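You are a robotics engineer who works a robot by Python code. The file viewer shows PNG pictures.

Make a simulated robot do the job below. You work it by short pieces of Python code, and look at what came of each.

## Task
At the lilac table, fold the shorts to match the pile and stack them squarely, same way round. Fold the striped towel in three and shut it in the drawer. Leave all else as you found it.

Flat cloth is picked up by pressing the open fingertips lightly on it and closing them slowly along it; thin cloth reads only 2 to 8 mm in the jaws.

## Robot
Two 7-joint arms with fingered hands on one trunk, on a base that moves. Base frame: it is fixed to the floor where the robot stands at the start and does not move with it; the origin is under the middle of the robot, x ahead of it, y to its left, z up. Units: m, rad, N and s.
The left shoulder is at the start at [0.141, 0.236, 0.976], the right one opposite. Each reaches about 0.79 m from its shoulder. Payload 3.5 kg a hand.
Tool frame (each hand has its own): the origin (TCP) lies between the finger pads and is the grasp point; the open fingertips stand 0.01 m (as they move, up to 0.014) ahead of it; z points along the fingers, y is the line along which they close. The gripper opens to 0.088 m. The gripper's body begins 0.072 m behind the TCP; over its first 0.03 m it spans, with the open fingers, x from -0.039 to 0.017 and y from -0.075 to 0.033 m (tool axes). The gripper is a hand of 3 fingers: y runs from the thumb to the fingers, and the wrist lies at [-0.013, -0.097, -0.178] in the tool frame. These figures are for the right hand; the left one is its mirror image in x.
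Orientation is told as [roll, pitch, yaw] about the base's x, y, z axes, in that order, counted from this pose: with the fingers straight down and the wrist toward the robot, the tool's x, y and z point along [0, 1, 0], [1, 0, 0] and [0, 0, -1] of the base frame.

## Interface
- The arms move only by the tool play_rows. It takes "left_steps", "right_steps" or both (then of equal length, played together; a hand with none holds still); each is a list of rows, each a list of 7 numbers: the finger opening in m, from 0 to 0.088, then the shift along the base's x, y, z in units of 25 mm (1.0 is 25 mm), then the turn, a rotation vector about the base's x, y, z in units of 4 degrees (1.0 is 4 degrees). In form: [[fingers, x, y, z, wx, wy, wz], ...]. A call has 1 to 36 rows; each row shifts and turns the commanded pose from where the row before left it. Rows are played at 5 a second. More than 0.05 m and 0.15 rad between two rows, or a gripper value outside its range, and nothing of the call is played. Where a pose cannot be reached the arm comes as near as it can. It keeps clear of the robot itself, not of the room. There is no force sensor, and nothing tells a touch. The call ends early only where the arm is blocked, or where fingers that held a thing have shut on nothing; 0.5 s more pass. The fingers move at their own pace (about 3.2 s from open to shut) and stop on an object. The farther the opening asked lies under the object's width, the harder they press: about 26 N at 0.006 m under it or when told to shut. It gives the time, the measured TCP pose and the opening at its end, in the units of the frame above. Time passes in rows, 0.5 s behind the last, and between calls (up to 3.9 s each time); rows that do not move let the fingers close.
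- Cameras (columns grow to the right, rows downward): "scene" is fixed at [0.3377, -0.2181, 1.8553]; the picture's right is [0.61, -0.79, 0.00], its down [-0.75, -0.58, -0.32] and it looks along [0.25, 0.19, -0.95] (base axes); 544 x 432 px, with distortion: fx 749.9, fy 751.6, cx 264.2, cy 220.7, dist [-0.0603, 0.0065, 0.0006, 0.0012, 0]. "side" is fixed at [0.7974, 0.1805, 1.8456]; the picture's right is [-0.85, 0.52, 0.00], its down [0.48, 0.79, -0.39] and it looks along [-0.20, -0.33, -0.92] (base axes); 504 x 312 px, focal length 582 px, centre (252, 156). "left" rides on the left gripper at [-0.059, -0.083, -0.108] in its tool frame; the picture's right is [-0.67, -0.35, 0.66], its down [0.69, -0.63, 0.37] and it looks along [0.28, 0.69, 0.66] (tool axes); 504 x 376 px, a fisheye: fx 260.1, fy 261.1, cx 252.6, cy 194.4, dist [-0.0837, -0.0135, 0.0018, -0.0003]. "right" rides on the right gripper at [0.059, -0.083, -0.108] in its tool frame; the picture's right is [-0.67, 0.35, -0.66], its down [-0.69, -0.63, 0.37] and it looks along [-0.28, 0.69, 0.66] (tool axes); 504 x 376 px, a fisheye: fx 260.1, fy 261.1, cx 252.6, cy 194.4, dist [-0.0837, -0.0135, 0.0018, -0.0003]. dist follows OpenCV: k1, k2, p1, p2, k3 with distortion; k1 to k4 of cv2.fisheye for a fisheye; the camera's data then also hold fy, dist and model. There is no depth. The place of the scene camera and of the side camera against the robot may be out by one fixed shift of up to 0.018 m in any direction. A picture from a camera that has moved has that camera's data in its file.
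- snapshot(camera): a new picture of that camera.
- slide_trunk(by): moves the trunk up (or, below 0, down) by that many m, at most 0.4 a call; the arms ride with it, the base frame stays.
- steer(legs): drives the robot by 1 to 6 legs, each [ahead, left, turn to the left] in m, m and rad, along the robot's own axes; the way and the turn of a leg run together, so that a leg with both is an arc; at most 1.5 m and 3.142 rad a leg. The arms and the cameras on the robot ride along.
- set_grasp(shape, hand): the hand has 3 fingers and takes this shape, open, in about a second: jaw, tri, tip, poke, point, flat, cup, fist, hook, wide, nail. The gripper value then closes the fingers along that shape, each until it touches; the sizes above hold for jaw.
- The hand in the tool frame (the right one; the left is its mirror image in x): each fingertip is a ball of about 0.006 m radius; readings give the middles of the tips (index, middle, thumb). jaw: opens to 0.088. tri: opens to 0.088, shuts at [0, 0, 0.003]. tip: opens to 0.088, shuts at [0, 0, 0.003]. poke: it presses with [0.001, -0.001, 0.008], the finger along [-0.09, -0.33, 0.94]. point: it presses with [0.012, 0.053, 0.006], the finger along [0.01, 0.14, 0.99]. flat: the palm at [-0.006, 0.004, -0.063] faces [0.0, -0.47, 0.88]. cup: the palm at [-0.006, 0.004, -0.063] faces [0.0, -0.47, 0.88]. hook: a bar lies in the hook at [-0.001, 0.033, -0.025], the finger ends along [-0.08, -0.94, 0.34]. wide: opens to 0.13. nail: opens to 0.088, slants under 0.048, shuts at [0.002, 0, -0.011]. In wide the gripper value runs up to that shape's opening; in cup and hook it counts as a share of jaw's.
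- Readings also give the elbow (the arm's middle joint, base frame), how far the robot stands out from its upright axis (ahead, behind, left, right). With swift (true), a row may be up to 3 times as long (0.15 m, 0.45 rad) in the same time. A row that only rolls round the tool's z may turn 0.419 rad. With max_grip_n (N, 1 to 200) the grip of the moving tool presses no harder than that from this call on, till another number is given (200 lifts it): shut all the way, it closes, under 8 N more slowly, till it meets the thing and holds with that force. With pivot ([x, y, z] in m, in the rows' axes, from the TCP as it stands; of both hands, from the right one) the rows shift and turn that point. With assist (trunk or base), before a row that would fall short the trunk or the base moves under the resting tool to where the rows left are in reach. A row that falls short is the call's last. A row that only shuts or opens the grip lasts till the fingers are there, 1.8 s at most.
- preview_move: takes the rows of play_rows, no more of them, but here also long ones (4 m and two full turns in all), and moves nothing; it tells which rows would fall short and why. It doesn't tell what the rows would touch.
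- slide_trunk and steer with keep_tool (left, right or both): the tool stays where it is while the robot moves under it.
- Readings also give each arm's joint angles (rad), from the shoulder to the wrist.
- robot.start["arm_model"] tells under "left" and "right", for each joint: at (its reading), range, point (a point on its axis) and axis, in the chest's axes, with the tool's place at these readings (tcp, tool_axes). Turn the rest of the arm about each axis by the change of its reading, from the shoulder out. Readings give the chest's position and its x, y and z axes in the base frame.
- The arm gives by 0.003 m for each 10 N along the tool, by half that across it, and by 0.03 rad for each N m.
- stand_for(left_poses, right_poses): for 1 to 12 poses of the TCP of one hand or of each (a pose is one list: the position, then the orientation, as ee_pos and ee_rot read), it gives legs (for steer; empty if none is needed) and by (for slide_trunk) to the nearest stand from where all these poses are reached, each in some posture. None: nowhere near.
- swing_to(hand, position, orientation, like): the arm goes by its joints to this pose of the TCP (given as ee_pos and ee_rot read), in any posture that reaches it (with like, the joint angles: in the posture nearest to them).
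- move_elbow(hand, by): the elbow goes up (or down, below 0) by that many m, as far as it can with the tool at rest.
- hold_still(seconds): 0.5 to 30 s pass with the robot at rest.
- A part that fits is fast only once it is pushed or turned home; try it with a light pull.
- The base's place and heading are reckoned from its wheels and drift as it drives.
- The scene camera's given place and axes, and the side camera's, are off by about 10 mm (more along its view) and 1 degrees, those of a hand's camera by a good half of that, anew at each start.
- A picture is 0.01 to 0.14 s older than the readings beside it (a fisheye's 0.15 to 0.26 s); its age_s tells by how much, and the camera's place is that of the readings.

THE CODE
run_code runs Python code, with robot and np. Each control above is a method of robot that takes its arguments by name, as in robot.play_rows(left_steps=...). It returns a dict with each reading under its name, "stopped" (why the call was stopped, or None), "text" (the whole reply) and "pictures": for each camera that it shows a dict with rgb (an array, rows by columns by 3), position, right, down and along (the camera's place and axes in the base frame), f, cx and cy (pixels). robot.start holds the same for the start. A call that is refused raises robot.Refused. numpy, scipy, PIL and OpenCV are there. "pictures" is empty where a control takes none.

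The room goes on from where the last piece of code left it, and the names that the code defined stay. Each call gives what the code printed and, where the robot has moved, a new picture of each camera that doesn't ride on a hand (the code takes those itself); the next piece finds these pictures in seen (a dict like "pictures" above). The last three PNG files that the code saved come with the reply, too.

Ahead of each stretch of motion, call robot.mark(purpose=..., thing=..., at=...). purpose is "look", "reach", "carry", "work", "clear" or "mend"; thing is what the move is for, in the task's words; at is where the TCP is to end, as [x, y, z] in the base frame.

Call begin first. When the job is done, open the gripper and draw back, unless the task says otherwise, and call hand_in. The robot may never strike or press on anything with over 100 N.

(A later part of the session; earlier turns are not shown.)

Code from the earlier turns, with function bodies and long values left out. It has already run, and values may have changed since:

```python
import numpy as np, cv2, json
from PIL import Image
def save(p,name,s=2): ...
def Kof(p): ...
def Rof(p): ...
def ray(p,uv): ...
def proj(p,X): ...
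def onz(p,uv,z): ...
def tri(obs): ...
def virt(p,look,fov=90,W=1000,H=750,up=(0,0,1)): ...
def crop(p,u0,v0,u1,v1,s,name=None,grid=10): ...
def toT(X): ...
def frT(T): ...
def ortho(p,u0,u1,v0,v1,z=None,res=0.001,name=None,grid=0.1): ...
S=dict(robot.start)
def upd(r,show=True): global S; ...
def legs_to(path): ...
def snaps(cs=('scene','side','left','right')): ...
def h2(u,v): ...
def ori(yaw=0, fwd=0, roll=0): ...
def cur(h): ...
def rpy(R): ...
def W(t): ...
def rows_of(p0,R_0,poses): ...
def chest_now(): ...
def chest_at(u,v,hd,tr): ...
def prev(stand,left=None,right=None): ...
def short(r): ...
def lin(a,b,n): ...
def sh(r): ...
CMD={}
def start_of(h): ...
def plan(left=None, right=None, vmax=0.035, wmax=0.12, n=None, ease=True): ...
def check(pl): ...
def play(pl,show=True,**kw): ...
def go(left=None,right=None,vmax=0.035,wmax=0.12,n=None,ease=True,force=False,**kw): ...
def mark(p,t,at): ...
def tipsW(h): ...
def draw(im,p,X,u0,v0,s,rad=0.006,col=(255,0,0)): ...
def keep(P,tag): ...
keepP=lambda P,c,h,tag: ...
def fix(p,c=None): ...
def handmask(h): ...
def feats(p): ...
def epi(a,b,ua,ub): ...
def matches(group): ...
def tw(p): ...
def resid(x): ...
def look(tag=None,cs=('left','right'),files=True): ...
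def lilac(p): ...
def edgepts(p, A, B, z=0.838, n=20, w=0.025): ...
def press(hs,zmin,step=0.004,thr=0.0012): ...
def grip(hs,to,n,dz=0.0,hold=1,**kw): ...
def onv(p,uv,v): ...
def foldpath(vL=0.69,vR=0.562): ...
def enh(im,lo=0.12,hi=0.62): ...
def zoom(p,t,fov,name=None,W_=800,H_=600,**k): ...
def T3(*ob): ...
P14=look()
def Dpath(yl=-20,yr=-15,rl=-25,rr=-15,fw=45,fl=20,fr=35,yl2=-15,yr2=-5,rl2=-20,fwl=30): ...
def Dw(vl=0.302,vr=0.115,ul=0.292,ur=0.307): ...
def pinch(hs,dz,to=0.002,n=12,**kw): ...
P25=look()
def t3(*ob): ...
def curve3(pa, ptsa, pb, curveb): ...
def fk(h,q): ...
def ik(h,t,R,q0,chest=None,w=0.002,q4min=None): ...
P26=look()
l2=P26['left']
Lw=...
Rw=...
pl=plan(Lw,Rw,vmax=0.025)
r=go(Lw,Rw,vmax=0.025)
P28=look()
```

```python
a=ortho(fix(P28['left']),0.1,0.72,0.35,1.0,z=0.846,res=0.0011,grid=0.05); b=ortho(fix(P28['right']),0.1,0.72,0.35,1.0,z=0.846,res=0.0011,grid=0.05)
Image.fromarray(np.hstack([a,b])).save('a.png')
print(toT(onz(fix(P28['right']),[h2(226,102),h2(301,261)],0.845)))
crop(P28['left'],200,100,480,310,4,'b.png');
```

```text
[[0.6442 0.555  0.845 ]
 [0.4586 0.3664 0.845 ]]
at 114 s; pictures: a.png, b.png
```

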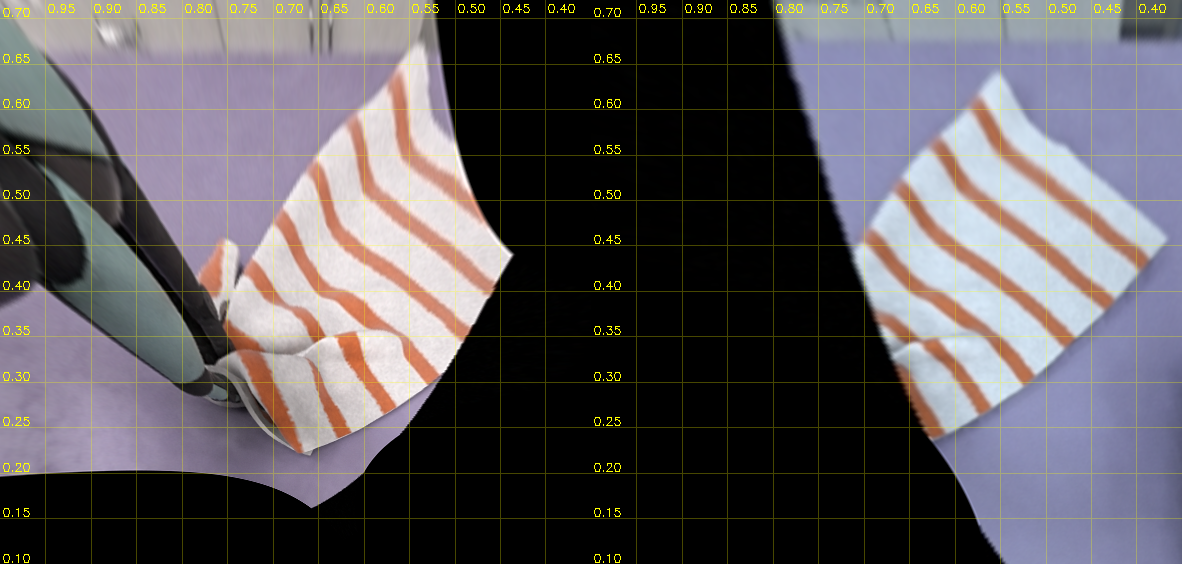

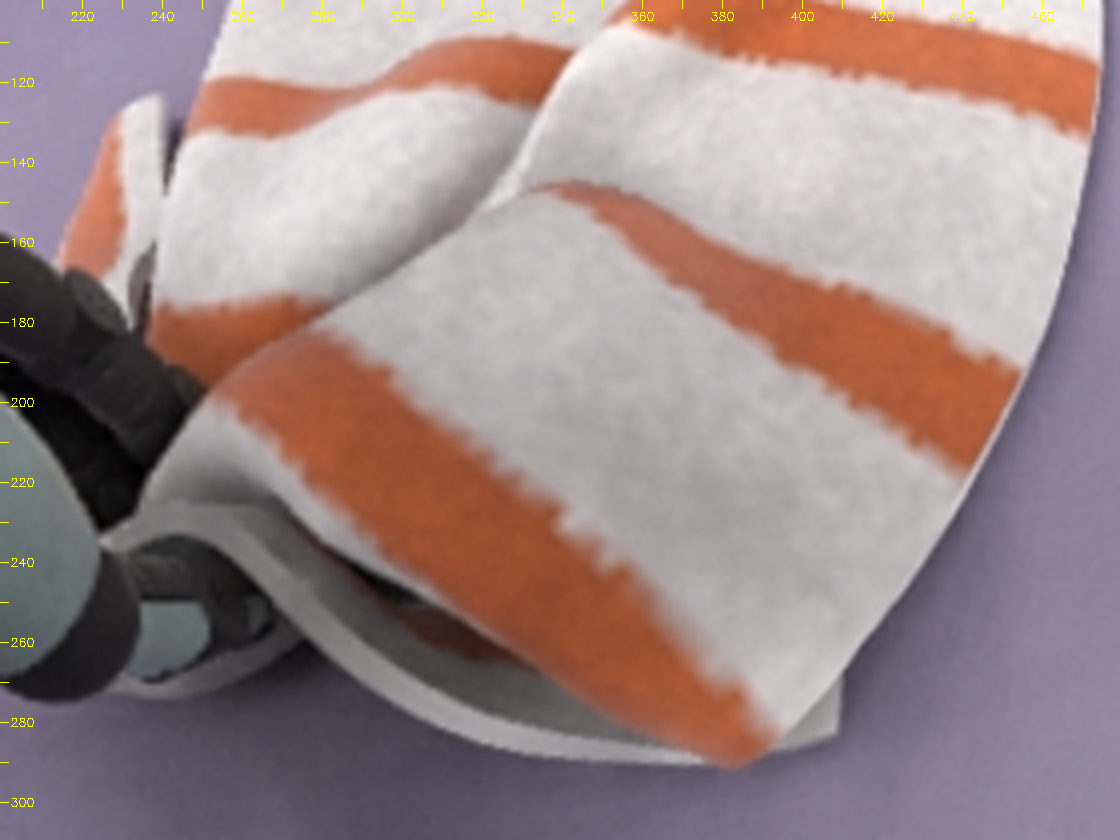

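```python
mark('clear','striped towel',(0.30,0.88,1.0))
L=legs_to([(-0.27,0.77,-8)]); print(L)
r=upd(robot.steer(legs=L,keep_tool='both')); CMD.clear()
r=grip(['left'],0.04,5,hold=1,show=False)
r=go(left=[((0.275,0.735,0.93),ori(10,3),0.045),((0.27,0.80,0.99),ori(0,0),0.05),((0.27,0.86,1.0),ori(-10,0),0.05),(None,None,None)],
     right=[((0.135,0.42,1.08),ori(-15,7,-2),None),((0.145,0.49,1.04),ori(0,3),None),((0.16,0.55,1.0),ori(5,0),None),(None,None,None)])
P29=look()
a=ortho(fix(P29['left']),0.1,0.72,0.35,1.0,z=0.846,res=0.0011,grid=0.05); b=ortho(fix(P29['right']),0.1,0.72,0.35,1.0,z=0.846,res=0.0011,grid=0.05)
Image.fromarray(np.hstack([a,b])).save('a.png')
```

```text
[[-0.016013591479938746, 0.016106311836523272, 0.6410983156715123]]
stopped: None | t 119.3
left T [0.2799 0.7314 0.8699] rot [ 0.2 -5.  29.2] w 0.0112 elb [0.119 0.994 0.969] q [1.222, 0.415, -0.918, 1.745, 1.269, -2.429, 2.403]
right T [0.133  0.3825 1.0897] rot [-3.2 -9.9 -7.5] w 0.0498 elb [-0.197  0.241  1.215] q [1.895, 1.855, -1.246, 2.365, -2.377, 1.723, -2.41]
base T [-0.2685  0.7698] hd -7.5 chest [-0.2377  0.7638  1.1012] ax [ 0.967  0.157 -0.2  ] trunk [-0.181, 0.274] out [0.59, 0.26, 0.33, 0.59]
stopped: None | t 125.5
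left T [0.2702 0.8617 1.0001] rot [-0.1  0.1  6.7] w 0.0505 elb [0.11  1.131 1.034] q [1.204, 0.895, -0.511, 2.075, 1.752, -2.299, 1.841]
right T [0.1601 0.5513 0.9999] rot [ 0.2  0.1 21.6] w 0.0498 elb [-0.065  0.273  1.196] q [1.785, 1.405, -1.29, 2.358, -2.314, 1.47, -2.309]
base T [-0.2685  0.7697] hd -7.5 chest [-0.2369  0.7648  1.1005] ax [ 0.967  0.157 -0.201] trunk [-0.181, 0.274] out [0.58, 0.26, 0.48, 0.53]
left err mm [-0.3  1.7  0.1] deg 0.19 tips [[-0.0045, 0.031, 0.0042], [0.0101, 0.0306, 0.0033], [0.0008, -0.0319, 0.003]]
right err mm [-0.3  1.3 -0.1] deg 0.26 tips [[0.0051, 0.0296, 0.0029], [-0.0092, 0.0314, 0.0028], [0.0002, -0.031, 0.0031]]
at 126 s; pictures: scene, side, left.png, right.png, a.png
```

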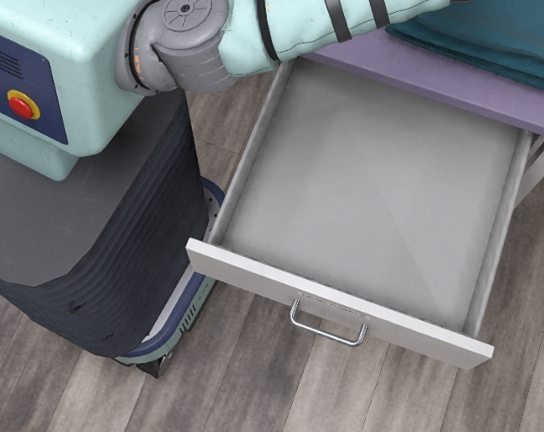

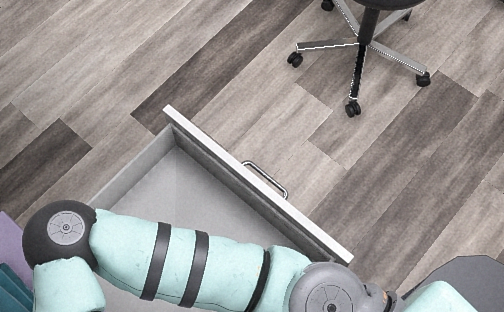

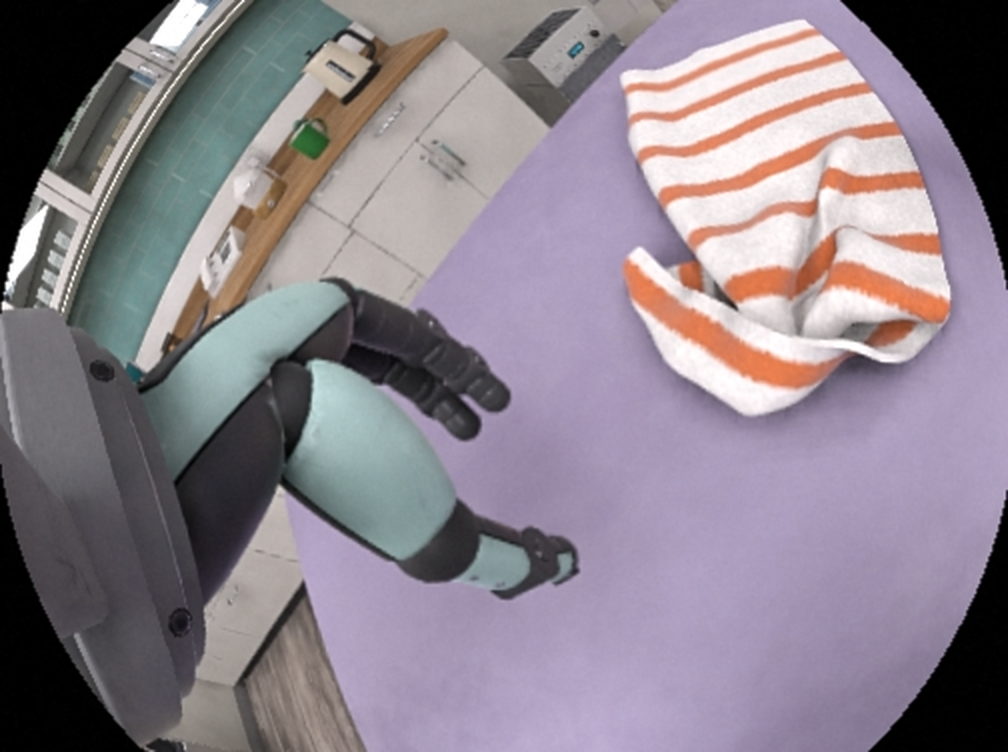

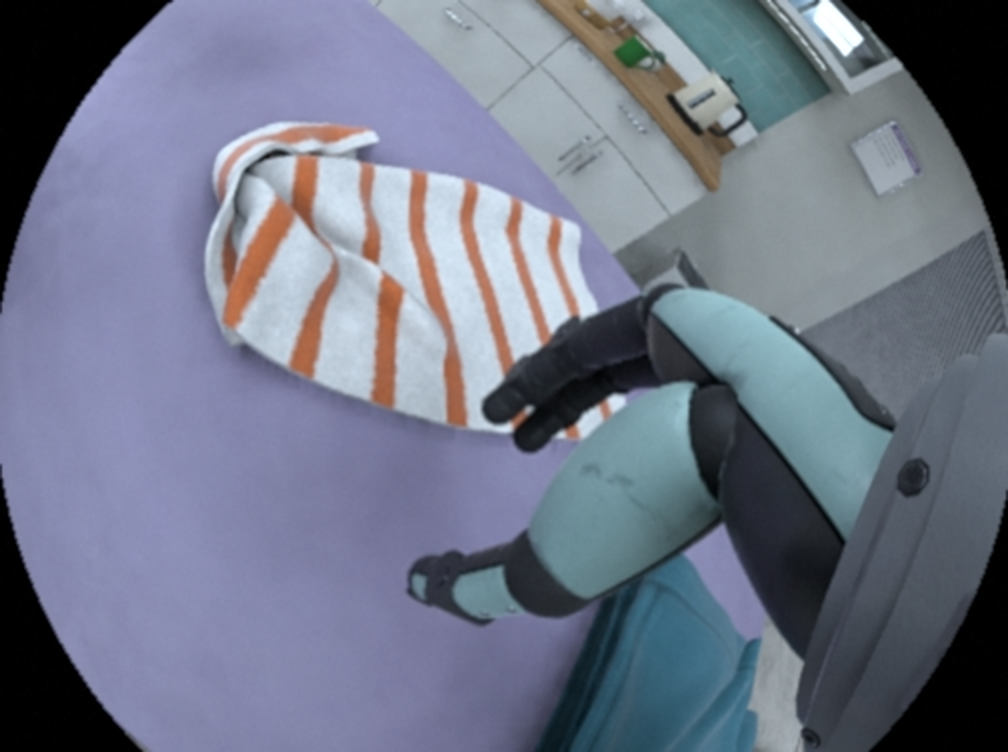

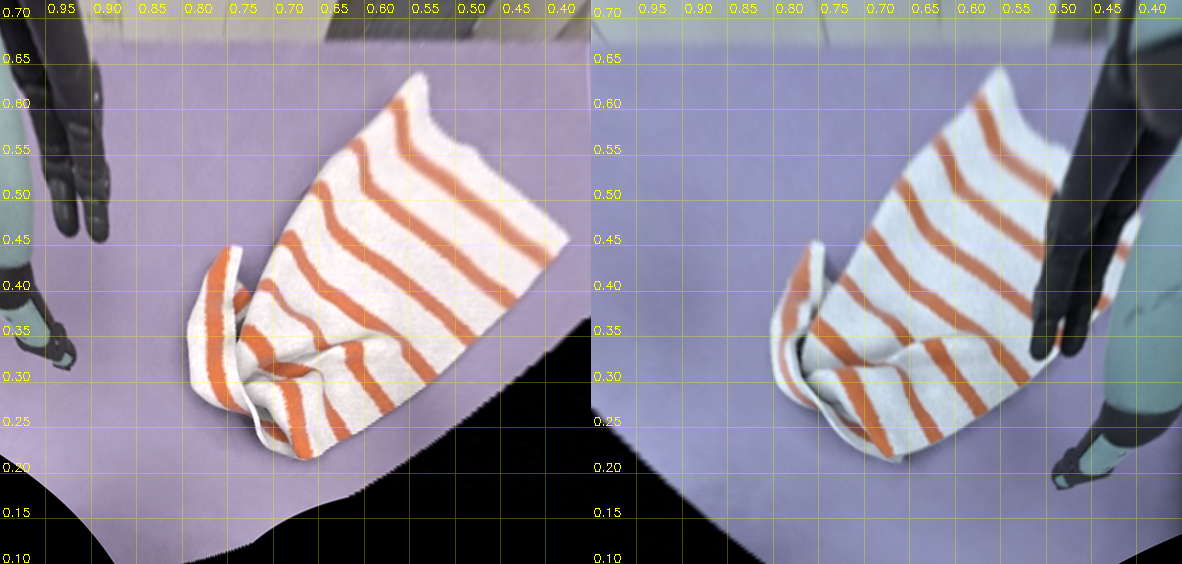

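```python
l,rr=P29['left'],P29['right']
crop(l,300,100,490,220,6,'a.png'); crop(rr,90,50,210,190,7,'b.png')
print('A',T3((l,(639,246)),(rr,(376,133))))
print('fold corner',T3((l,(949,318)),(rr,(227,325))))
print('B',toT(onz(fix(rr),[h2(234,346),h2(243,345)],0.844)))
curve3(l,[h2(*p) for p in [(700,296),(760,328),(820,342),(860,347),(885,357),(905,361),(925,345)]],rr,[h2(*p) for p in [(376,137),(310,143),(270,146),(240,162),(228,195),(212,230),(206,265),(212,305),(230,344)]])
```

```text
A (array([0.4254, 0.7406, 0.8674]), [0.0001, 0.0001])
fold corner (array([0.2131, 0.67  , 0.8527]), [0.0009, 0.0009])
B [[0.2136 0.6589 0.844 ]
 [0.2188 0.6558 0.844 ]]
(349.75, 147.75) [157.  71.] [0.3563 0.7516 0.869 ] [0.0001, 0.0001]
(379.75, 163.75) [133.8  73.2] [0.3009 0.7538 0.8843] [0.0001, 0.0001]
(409.75, 170.75) [118.9  83. ] [0.2649 0.7444 0.8901] [0.0, 0.0]
(429.75, 173.25) [112.1 100.9] [0.2486 0.7305 0.8787] [0.0001, 0.0001]
(442.25, 178.25) [105.6 115.4] [0.2365 0.7224 0.867 ] [0.0, 0.0]
(452.25, 180.25) [103.3 135.9] [0.2292 0.7085 0.8457] [0.0, 0.0]
(462.25, 172.25) [103.7 138.4] [0.2189 0.6993 0.8606] [0.0, 0.0]
at 126 s; pictures: a.png, b.png
```

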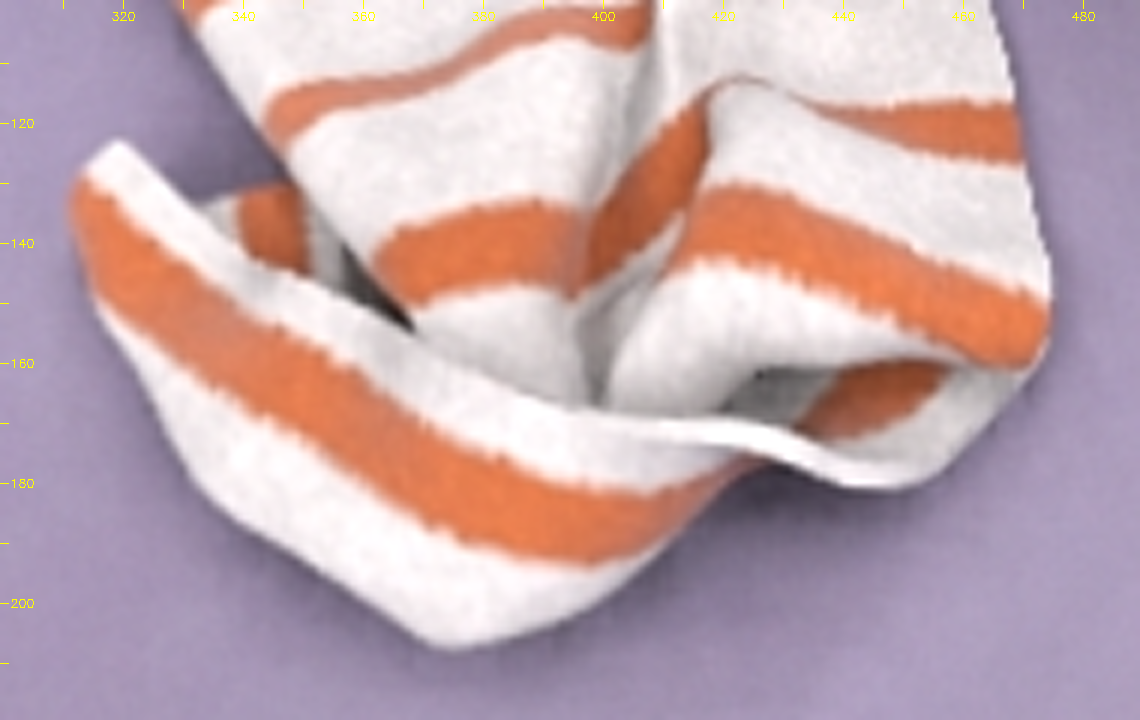

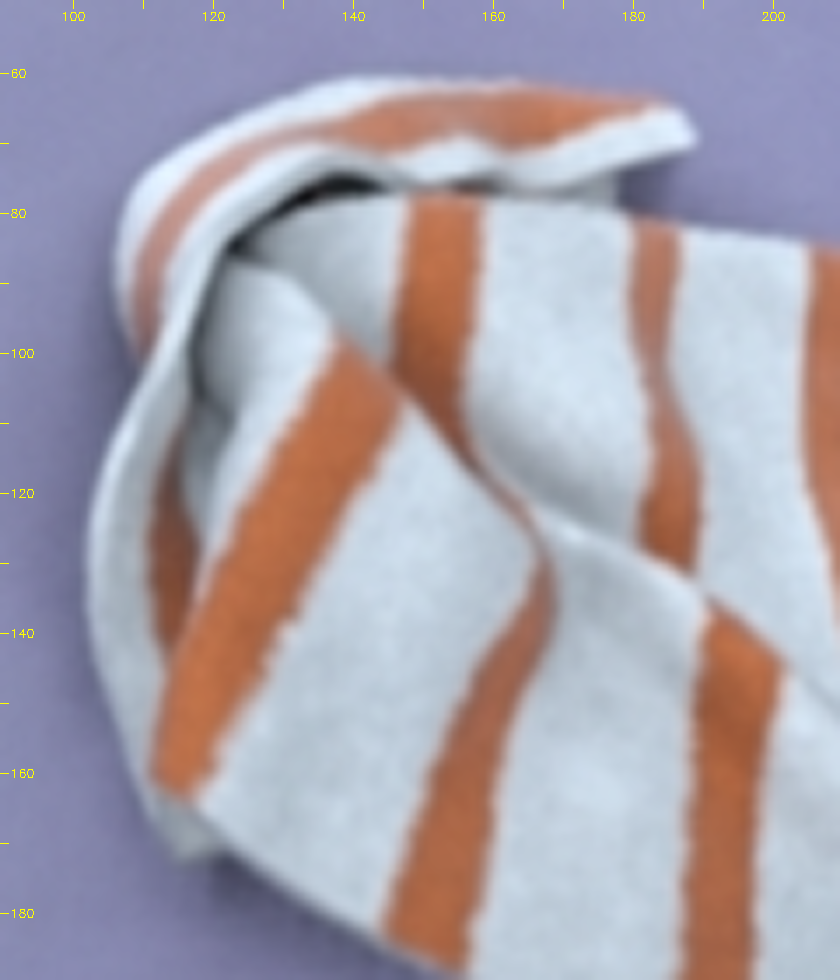

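```python
Lw=[((0.34,0.81,0.98),ori(-55,0),0.04),((0.392,0.757,0.915),ori(-85,0),0.032),(None,None,None)]
Rw=[((0.19,0.63,0.97),ori(-8,0),0.042),((0.230,0.703,0.915),ori(-20,0),0.034),(None,None,None)]
print(check(plan(Lw+[((0.392,0.757,0.859),None,None)],Rw+[((0.230,0.703,0.853),None,None)])))
mark('reach','striped towel',(0.392,0.757,0.86))
r=go(Lw,Rw)
P30=look()
```

```text
{}
stopped: None | t 128.8
left T [0.3919 0.7585 0.9145] rot [ -0.2   0.  -68.3] w 0.0327 elb [0.138 0.966 1.019] q [1.37, 0.33, -0.213, 0.846, 1.684, -1.892, -0.318]
right T [0.2301 0.7057 0.9155] rot [-0.2  0.  -3.1] w 0.035 elb [0.079 0.457 1.178] q [1.923, 0.614, -1.581, 1.873, -2.608, 1.791, -1.742]
base T [-0.2685  0.7697] hd -7.5 chest [-0.2367  0.7651  1.1022] ax [ 0.967  0.157 -0.2  ] trunk [-0.181, 0.274] out [0.7, 0.26, 0.32, 0.32]
left err mm [-0.5  1.5 -0.5] deg 0.25 tips [[-0.005, 0.0221, 0.0033], [0.0095, 0.022, 0.0029], [-0.0005, -0.0229, 0.0013]]
right err mm [-0.7  2.6  0.5] deg 0.35 tips [[0.0048, 0.0226, 0.003], [-0.0086, 0.023, 0.0031], [0.0002, -0.0238, 0.0012]]
at 129 s; pictures: scene, side, left.png, right.png
```

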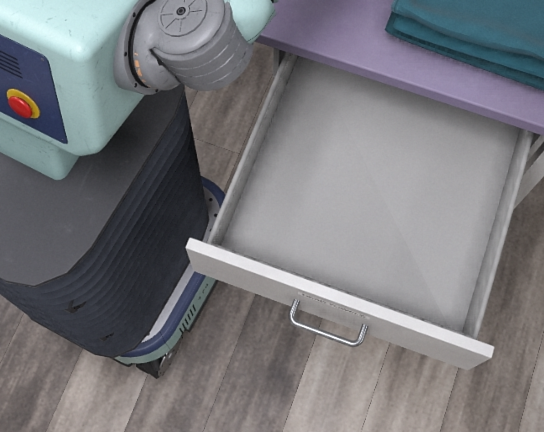

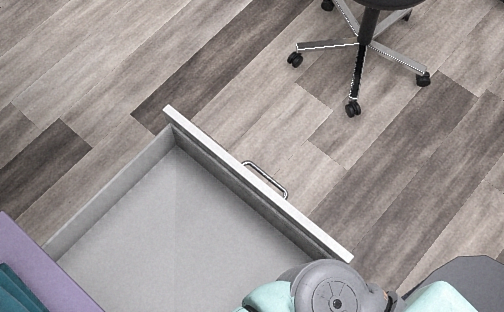

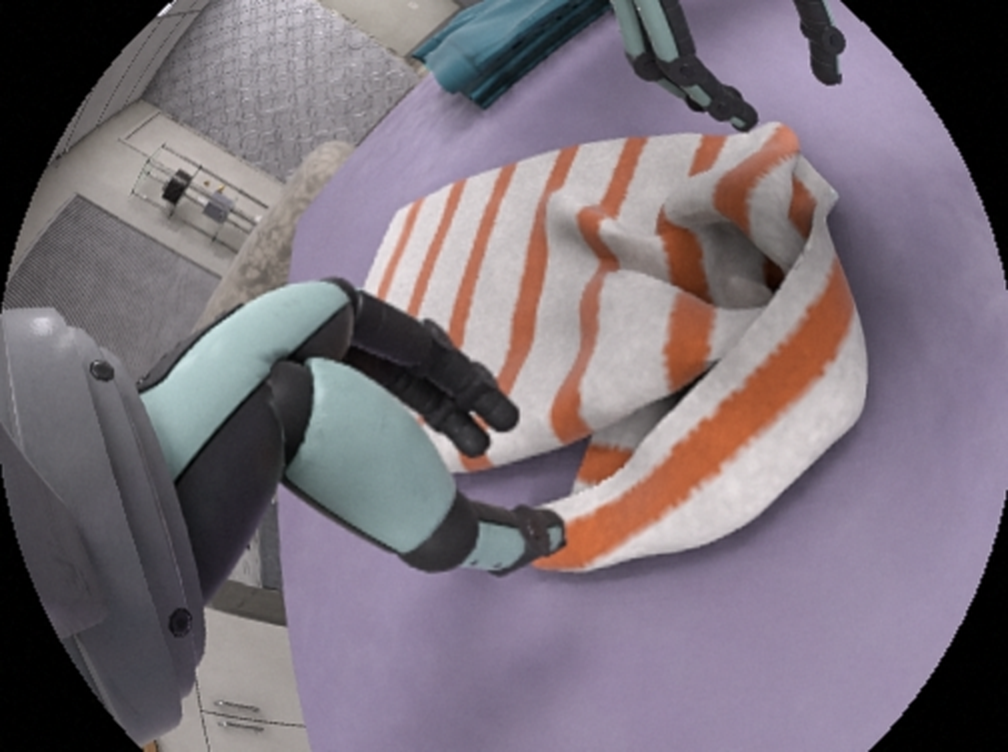

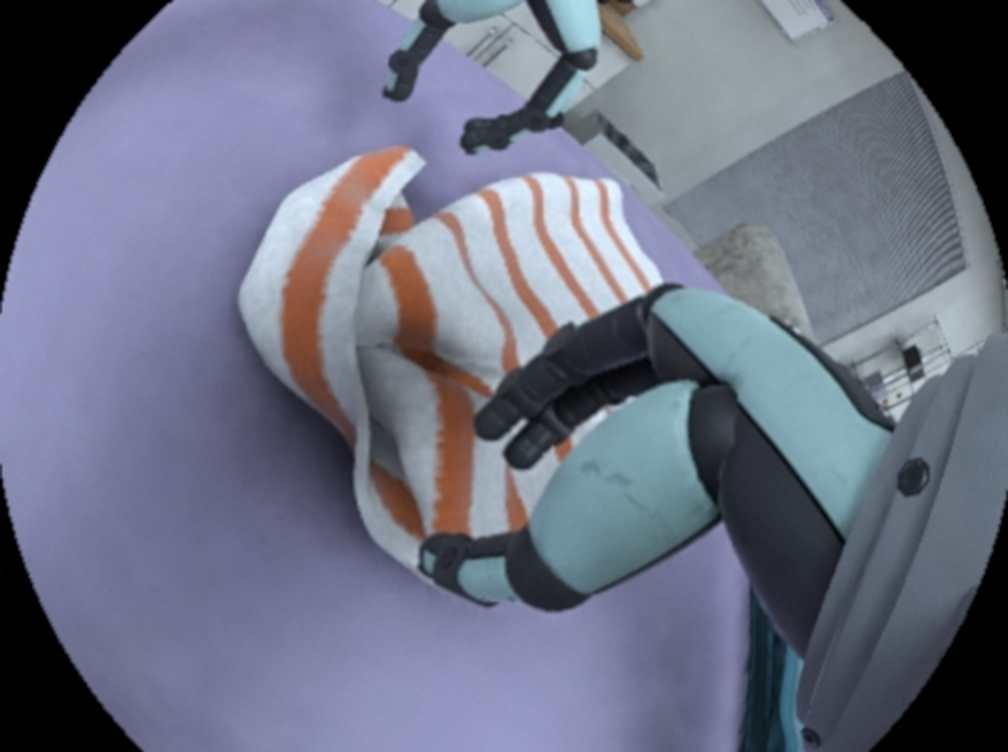

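```python
def tips_at(h,t,R): return W(t)+R.apply(np.array(S[h+'_fingertips']))
def overlay(p,X,box,s):
    im=crop(p,*box,s,grid=0); return draw(im,fix(p),X,box[0],box[1],s,col=(0,0,255))
XR=tips_at('right',(0.226,0.707,0.854),ori(-28)); XL=tips_at('left',(0.395,0.757,0.86),ori(-85)); X=np.vstack([XR,XL])
ims=[overlay(P30['right'],X,(110,50,290,320),3),overlay(P30['left'],X,(240,40,440,310),3)]
Image.fromarray(np.hstack(ims)).save('a.png')
ims=[overlay(P29['left'],X,(300,90,500,230),3),overlay(P29['right'],X,(80,50,220,190),3)]
Image.fromarray(np.hstack(ims)).save('b.png')
print('A',T3((P30['right'],(426,163)),(P29['left'],(639,246)),(P29['right'],(376,135))))
print('edge'); curve3(P30['right'],[h2(*p) for p in [(385,205),(358,300),(360,400),(360,450),(356,495),(375,540),(405,566)]],P29['right'],[h2(*p) for p in [(376,137),(310,143),(270,146),(240,162),(228,195),(212,230),(206,265),(212,305),(230,344)]])
print('stripe7 near border'); curve3(P30['right'],[h2(*p) for p in [(438,400),(438,450),(437,500),(434,530)]],P29['right'],[h2(*p) for p in [(277,197),(254,230),(238,270),(228,300),(224,322)]])
```

```text
A (array([0.426 , 0.7391, 0.8656]), [0.0017, 0.0014, 0.0005])
edge
(192.25, 102.25) [163.2  70.5] [0.3699 0.7494 0.8671] [0.0001, 0.0001]
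(178.75, 149.75) [130.9  74.8] [0.2901 0.7499 0.8891] [0.0, 0.0]
(179.75, 199.75) [115.8  91.6] [0.2565 0.7368 0.8855] [0.0, 0.0]
(179.75, 224.75) [110.  105.5] [0.2451 0.7282 0.8745] [0.0, 0.0]
(177.75, 247.25) [104.5 122. ] [0.2353 0.7193 0.858 ] [0.0, 0.0]
(187.25, 269.75) [113.5 169.1] [0.2401 0.6775 0.7921] [0.0, 0.0]
(202.25, 282.75) [107.2 155.5] [0.2194 0.6848 0.8412] [0.0, 0.0]
stripe7 near border
(218.75, 199.75) [135.9 101.6] [0.2697 0.7087 0.8872] [0.0, 0.0]
(218.75, 224.75) [128.1 112.8] [0.2537 0.7022 0.8825] [0.0, 0.0]
(218.25, 249.75) [121.4 128. ] [0.2397 0.6933 0.8725] [0.0, 0.0]
(216.75, 264.75) [117.2 139.3] [0.2312 0.6871 0.8636] [0.0, 0.0]
at 129 s; pictures: a.png, b.png
```

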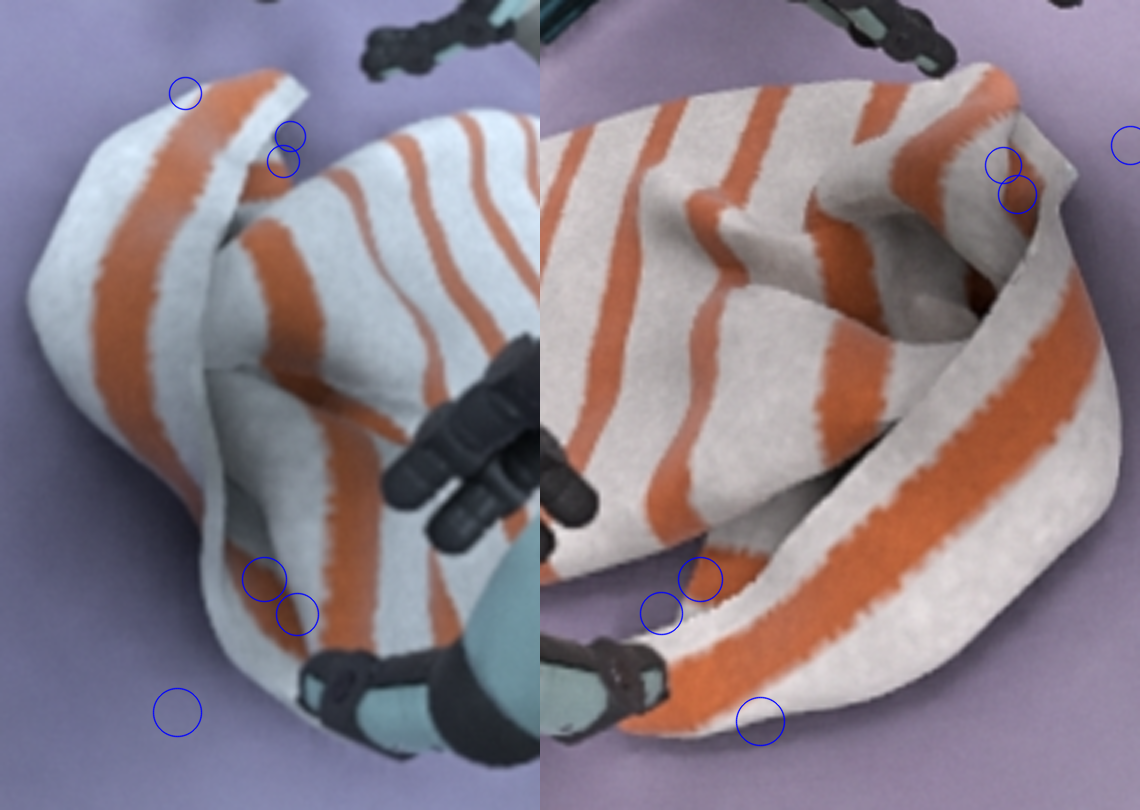

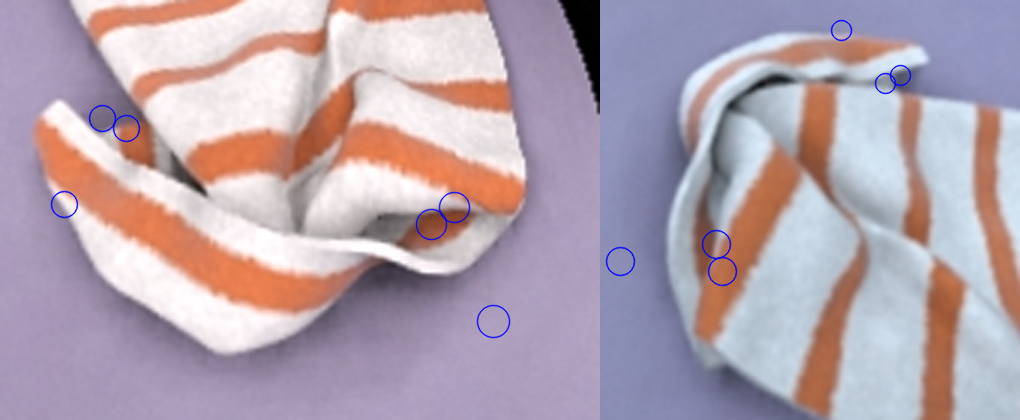

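```python
r=go(left=[((0.398,0.755,0.885),None,None),((0.398,0.755,0.859),None,None)],vmax=0.015,show=False)
mark('work','striped towel',(0.30,0.95,0.98))
r=grip(['left'],0.0,7,max_grip_n=10)
P31=look()
```

```text
stopped: None | t 133.5
left T [0.3984 0.7565 0.8589] rot [ -0.3   0.  -68.3] w 0.0086 elb [0.133 0.958 1.006] q [1.339, 0.288, -0.218, 0.717, 1.593, -1.745, -0.501]
right T [0.2302 0.7056 0.9155] rot [-0.2  0.  -3.1] w 0.035 elb [0.079 0.457 1.177] q [1.923, 0.616, -1.581, 1.873, -2.608, 1.791, -1.742]
base T [-0.2685  0.7697] hd -7.5 chest [-0.2367  0.7651  1.1022] ax [ 0.967  0.157 -0.2  ] trunk [-0.181, 0.274] out [0.71, 0.26, 0.31, 0.33]
left err mm [-0.   1.6 -0.1] deg 0.3 tips [[-0.0051, 0.0088, 0.0023], [0.0091, 0.0085, 0.0026], [-0.0008, -0.0051, 0.0017]]
at 134 s; pictures: scene, side, left.png, right.png
```

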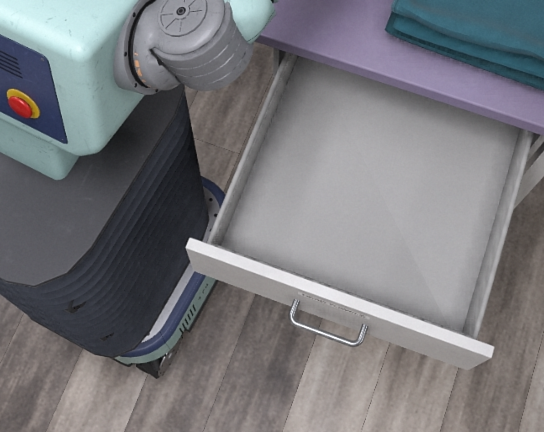

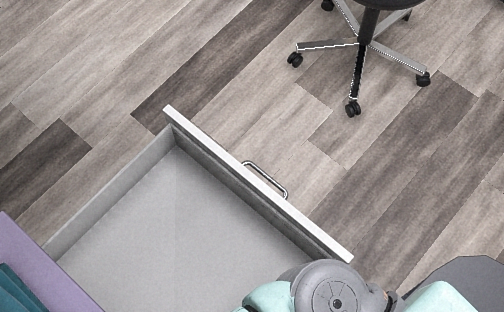

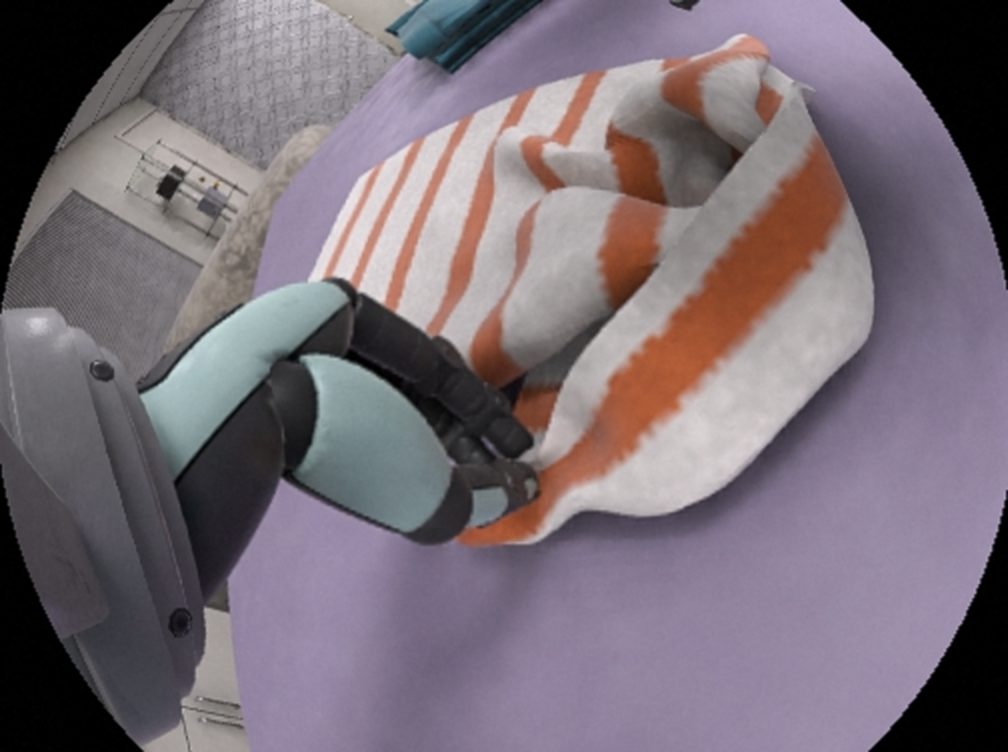

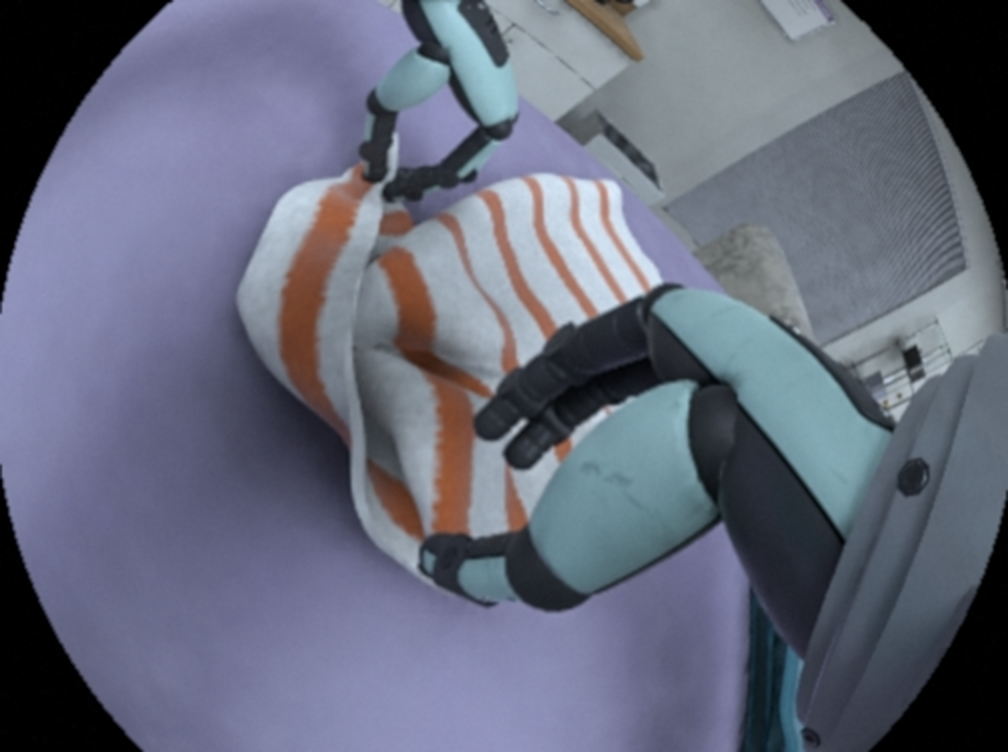

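```python
mark('work','striped towel',(0.20,1.0,0.97))
r=go(left=[((0.39,0.79,0.90),ori(-82,3),None),((0.33,0.90,0.945),ori(-62,10),None),((0.20,1.0,0.97),ori(-35,15),None),(None,None,None)],
     right=[((0.22,0.70,0.925),None,None),((0.19,0.68,0.945),ori(-10),None),((0.16,0.67,0.955),ori(0),0.04),(None,None,None)],vmax=0.025)
P32=look()
a=ortho(fix(P32['left']),0.0,0.72,0.35,1.05,z=0.846,res=0.0012,grid=0.05); b=ortho(fix(P32['right']),0.0,0.72,0.35,1.05,z=0.846,res=0.0012,grid=0.05)
Image.fromarray(np.hstack([a,b])).save('a.png')
```

```text
stopped: None | t 137.9
left T [0.2    1.0016 0.9702] rot [ -0.3 -14.6 -18.4] w 0.0056 elb [-0.064  1.219  0.915] q [0.332, 0.881, 0.389, 2.374, 1.747, -1.819, 0.721]
right T [0.1607 0.6724 0.9558] rot [-0.2  0.  16.6] w 0.0393 elb [0.041 0.382 1.206] q [1.955, 0.908, -1.513, 2.269, -2.548, 1.658, -1.883]
base T [-0.2685  0.7697] hd -7.5 chest [-0.2376  0.7659  1.1013] ax [ 0.967  0.157 -0.2  ] trunk [-0.181, 0.274] out [0.5, 0.26, 0.55, 0.41]
left err mm [-0.5  1.5  0.2] deg 0.48 tips [[-0.006, 0.0065, 0.002], [0.0093, 0.0081, 0.0019], [0.0003, -0.0044, 0.0012]]
right err mm [-0.   2.5  0.8] deg 0.23 tips [[0.0051, 0.0261, 0.0025], [-0.0096, 0.025, 0.0027], [0.0002, -0.0266, 0.0017]]
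at 138 s; pictures: scene, side, left.png, right.png, a.png
```

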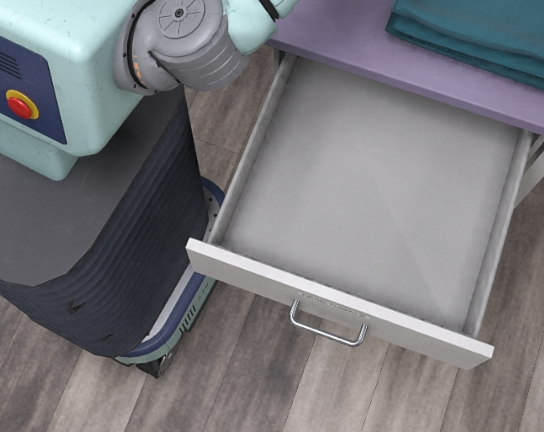

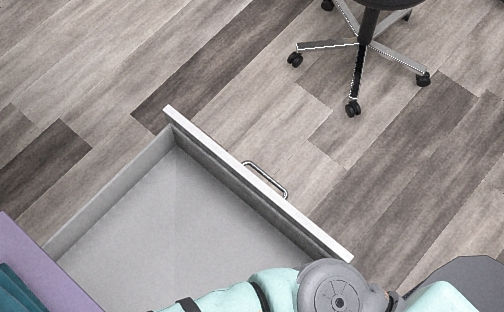

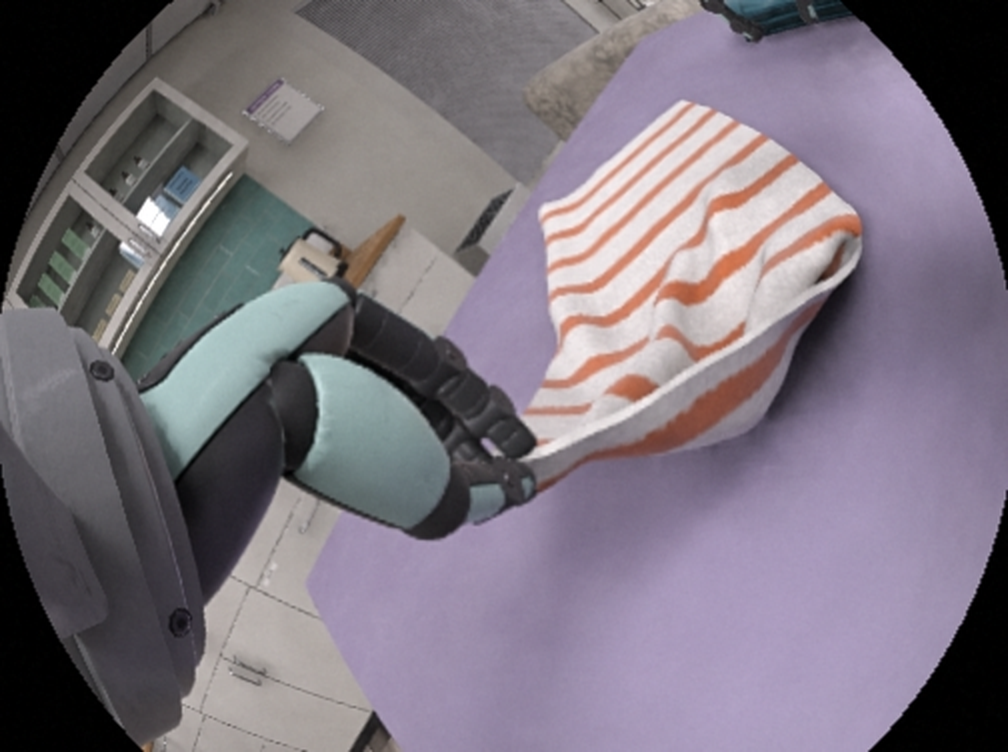

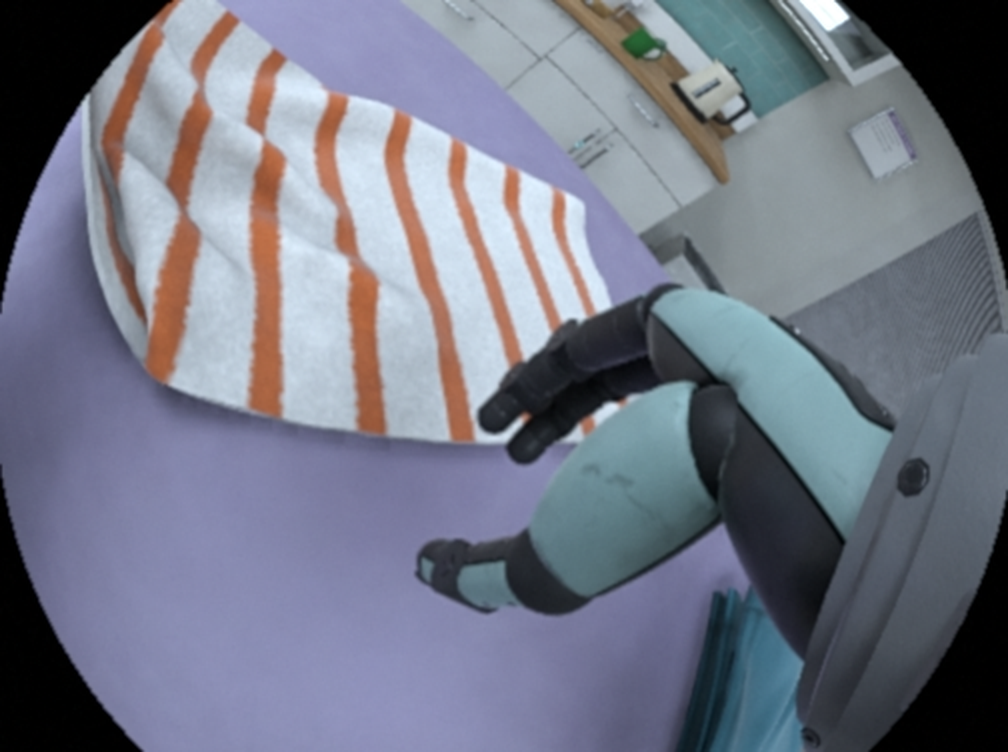

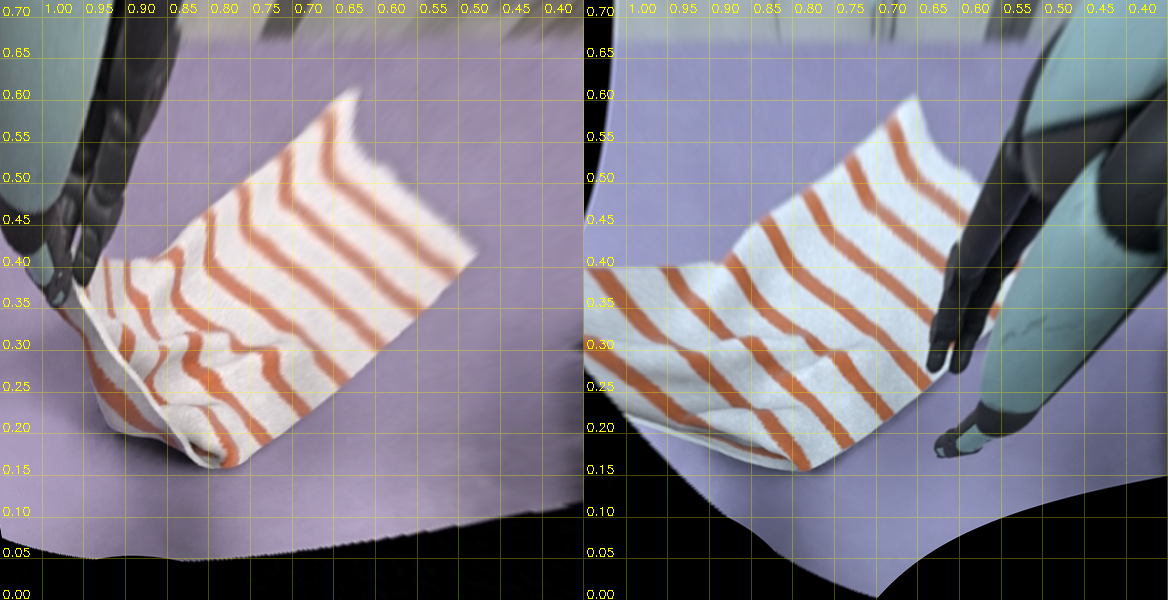

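```python
mark('work','striped towel',(0.32,0.90,1.28))
r=upd(robot.move_elbow(hand='left',by=0.10)); CMD.pop('left',None)
r=go(left=[((0.24,0.97,1.08),ori(-30,22),None),((0.32,0.90,1.28),ori(-15,40),None),(None,None,None),(None,None,None)],
     right=[((0.15,0.665,0.97),None,None),((0.14,0.65,1.02),ori(10,15),0.05),(None,None,None),(None,None,None)],vmax=0.03)
P33=look()
```

```text
stopped: None | t 139.1
left T [0.2    1.0017 0.9702] rot [ -0.1 -15.1 -18.4] w 0.0056 elb [-0.098  1.28   1.009] q [0.14, 1.267, 0.328, 2.367, 1.634, -1.285, 0.654]
right T [0.1607 0.6724 0.9558] rot [-0.2  0.  16.5] w 0.0393 elb [0.041 0.382 1.205] q [1.955, 0.908, -1.511, 2.269, -2.546, 1.658, -1.885]
base T [-0.2685  0.7697] hd -7.5 chest [-0.2375  0.7661  1.1008] ax [ 0.967  0.157 -0.2  ] trunk [-0.181, 0.274] out [0.5, 0.26, 0.6, 0.41]
stopped: None | t 142.6
left T [0.3196 0.9    1.2806] rot [ -0.2 -39.7   1.6] w 0.005 elb [0.083 1.173 1.173] q [1.616, 1.225, -0.468, 1.941, 1.452, -1.693, 1.349]
right T [0.1402 0.6523 1.0208] rot [  0.  -15.   26.4] w 0.0482 elb [0.01  0.329 1.183] q [1.789, 1.086, -1.19, 2.52, -2.78, 1.805, -2.105]
base T [-0.2685  0.7697] hd -7.5 chest [-0.2376  0.7656  1.1013] ax [ 0.967  0.157 -0.2  ] trunk [-0.181, 0.274] out [0.59, 0.26, 0.52, 0.46]
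left err mm [-0.3 -0.1  0.6] deg 0.34 tips [[-0.0056, 0.0079, 0.004], [0.01, 0.0076, 0.0027], [0.0014, -0.0031, 0.0004]]
right err mm [-0.5  2.3  0.8] deg 0.19 tips [[0.0054, 0.0307, 0.0034], [-0.009, 0.0302, 0.0025], [-0.0002, -0.0315, 0.0024]]
at 143 s; pictures: scene, side, left.png, right.png
```

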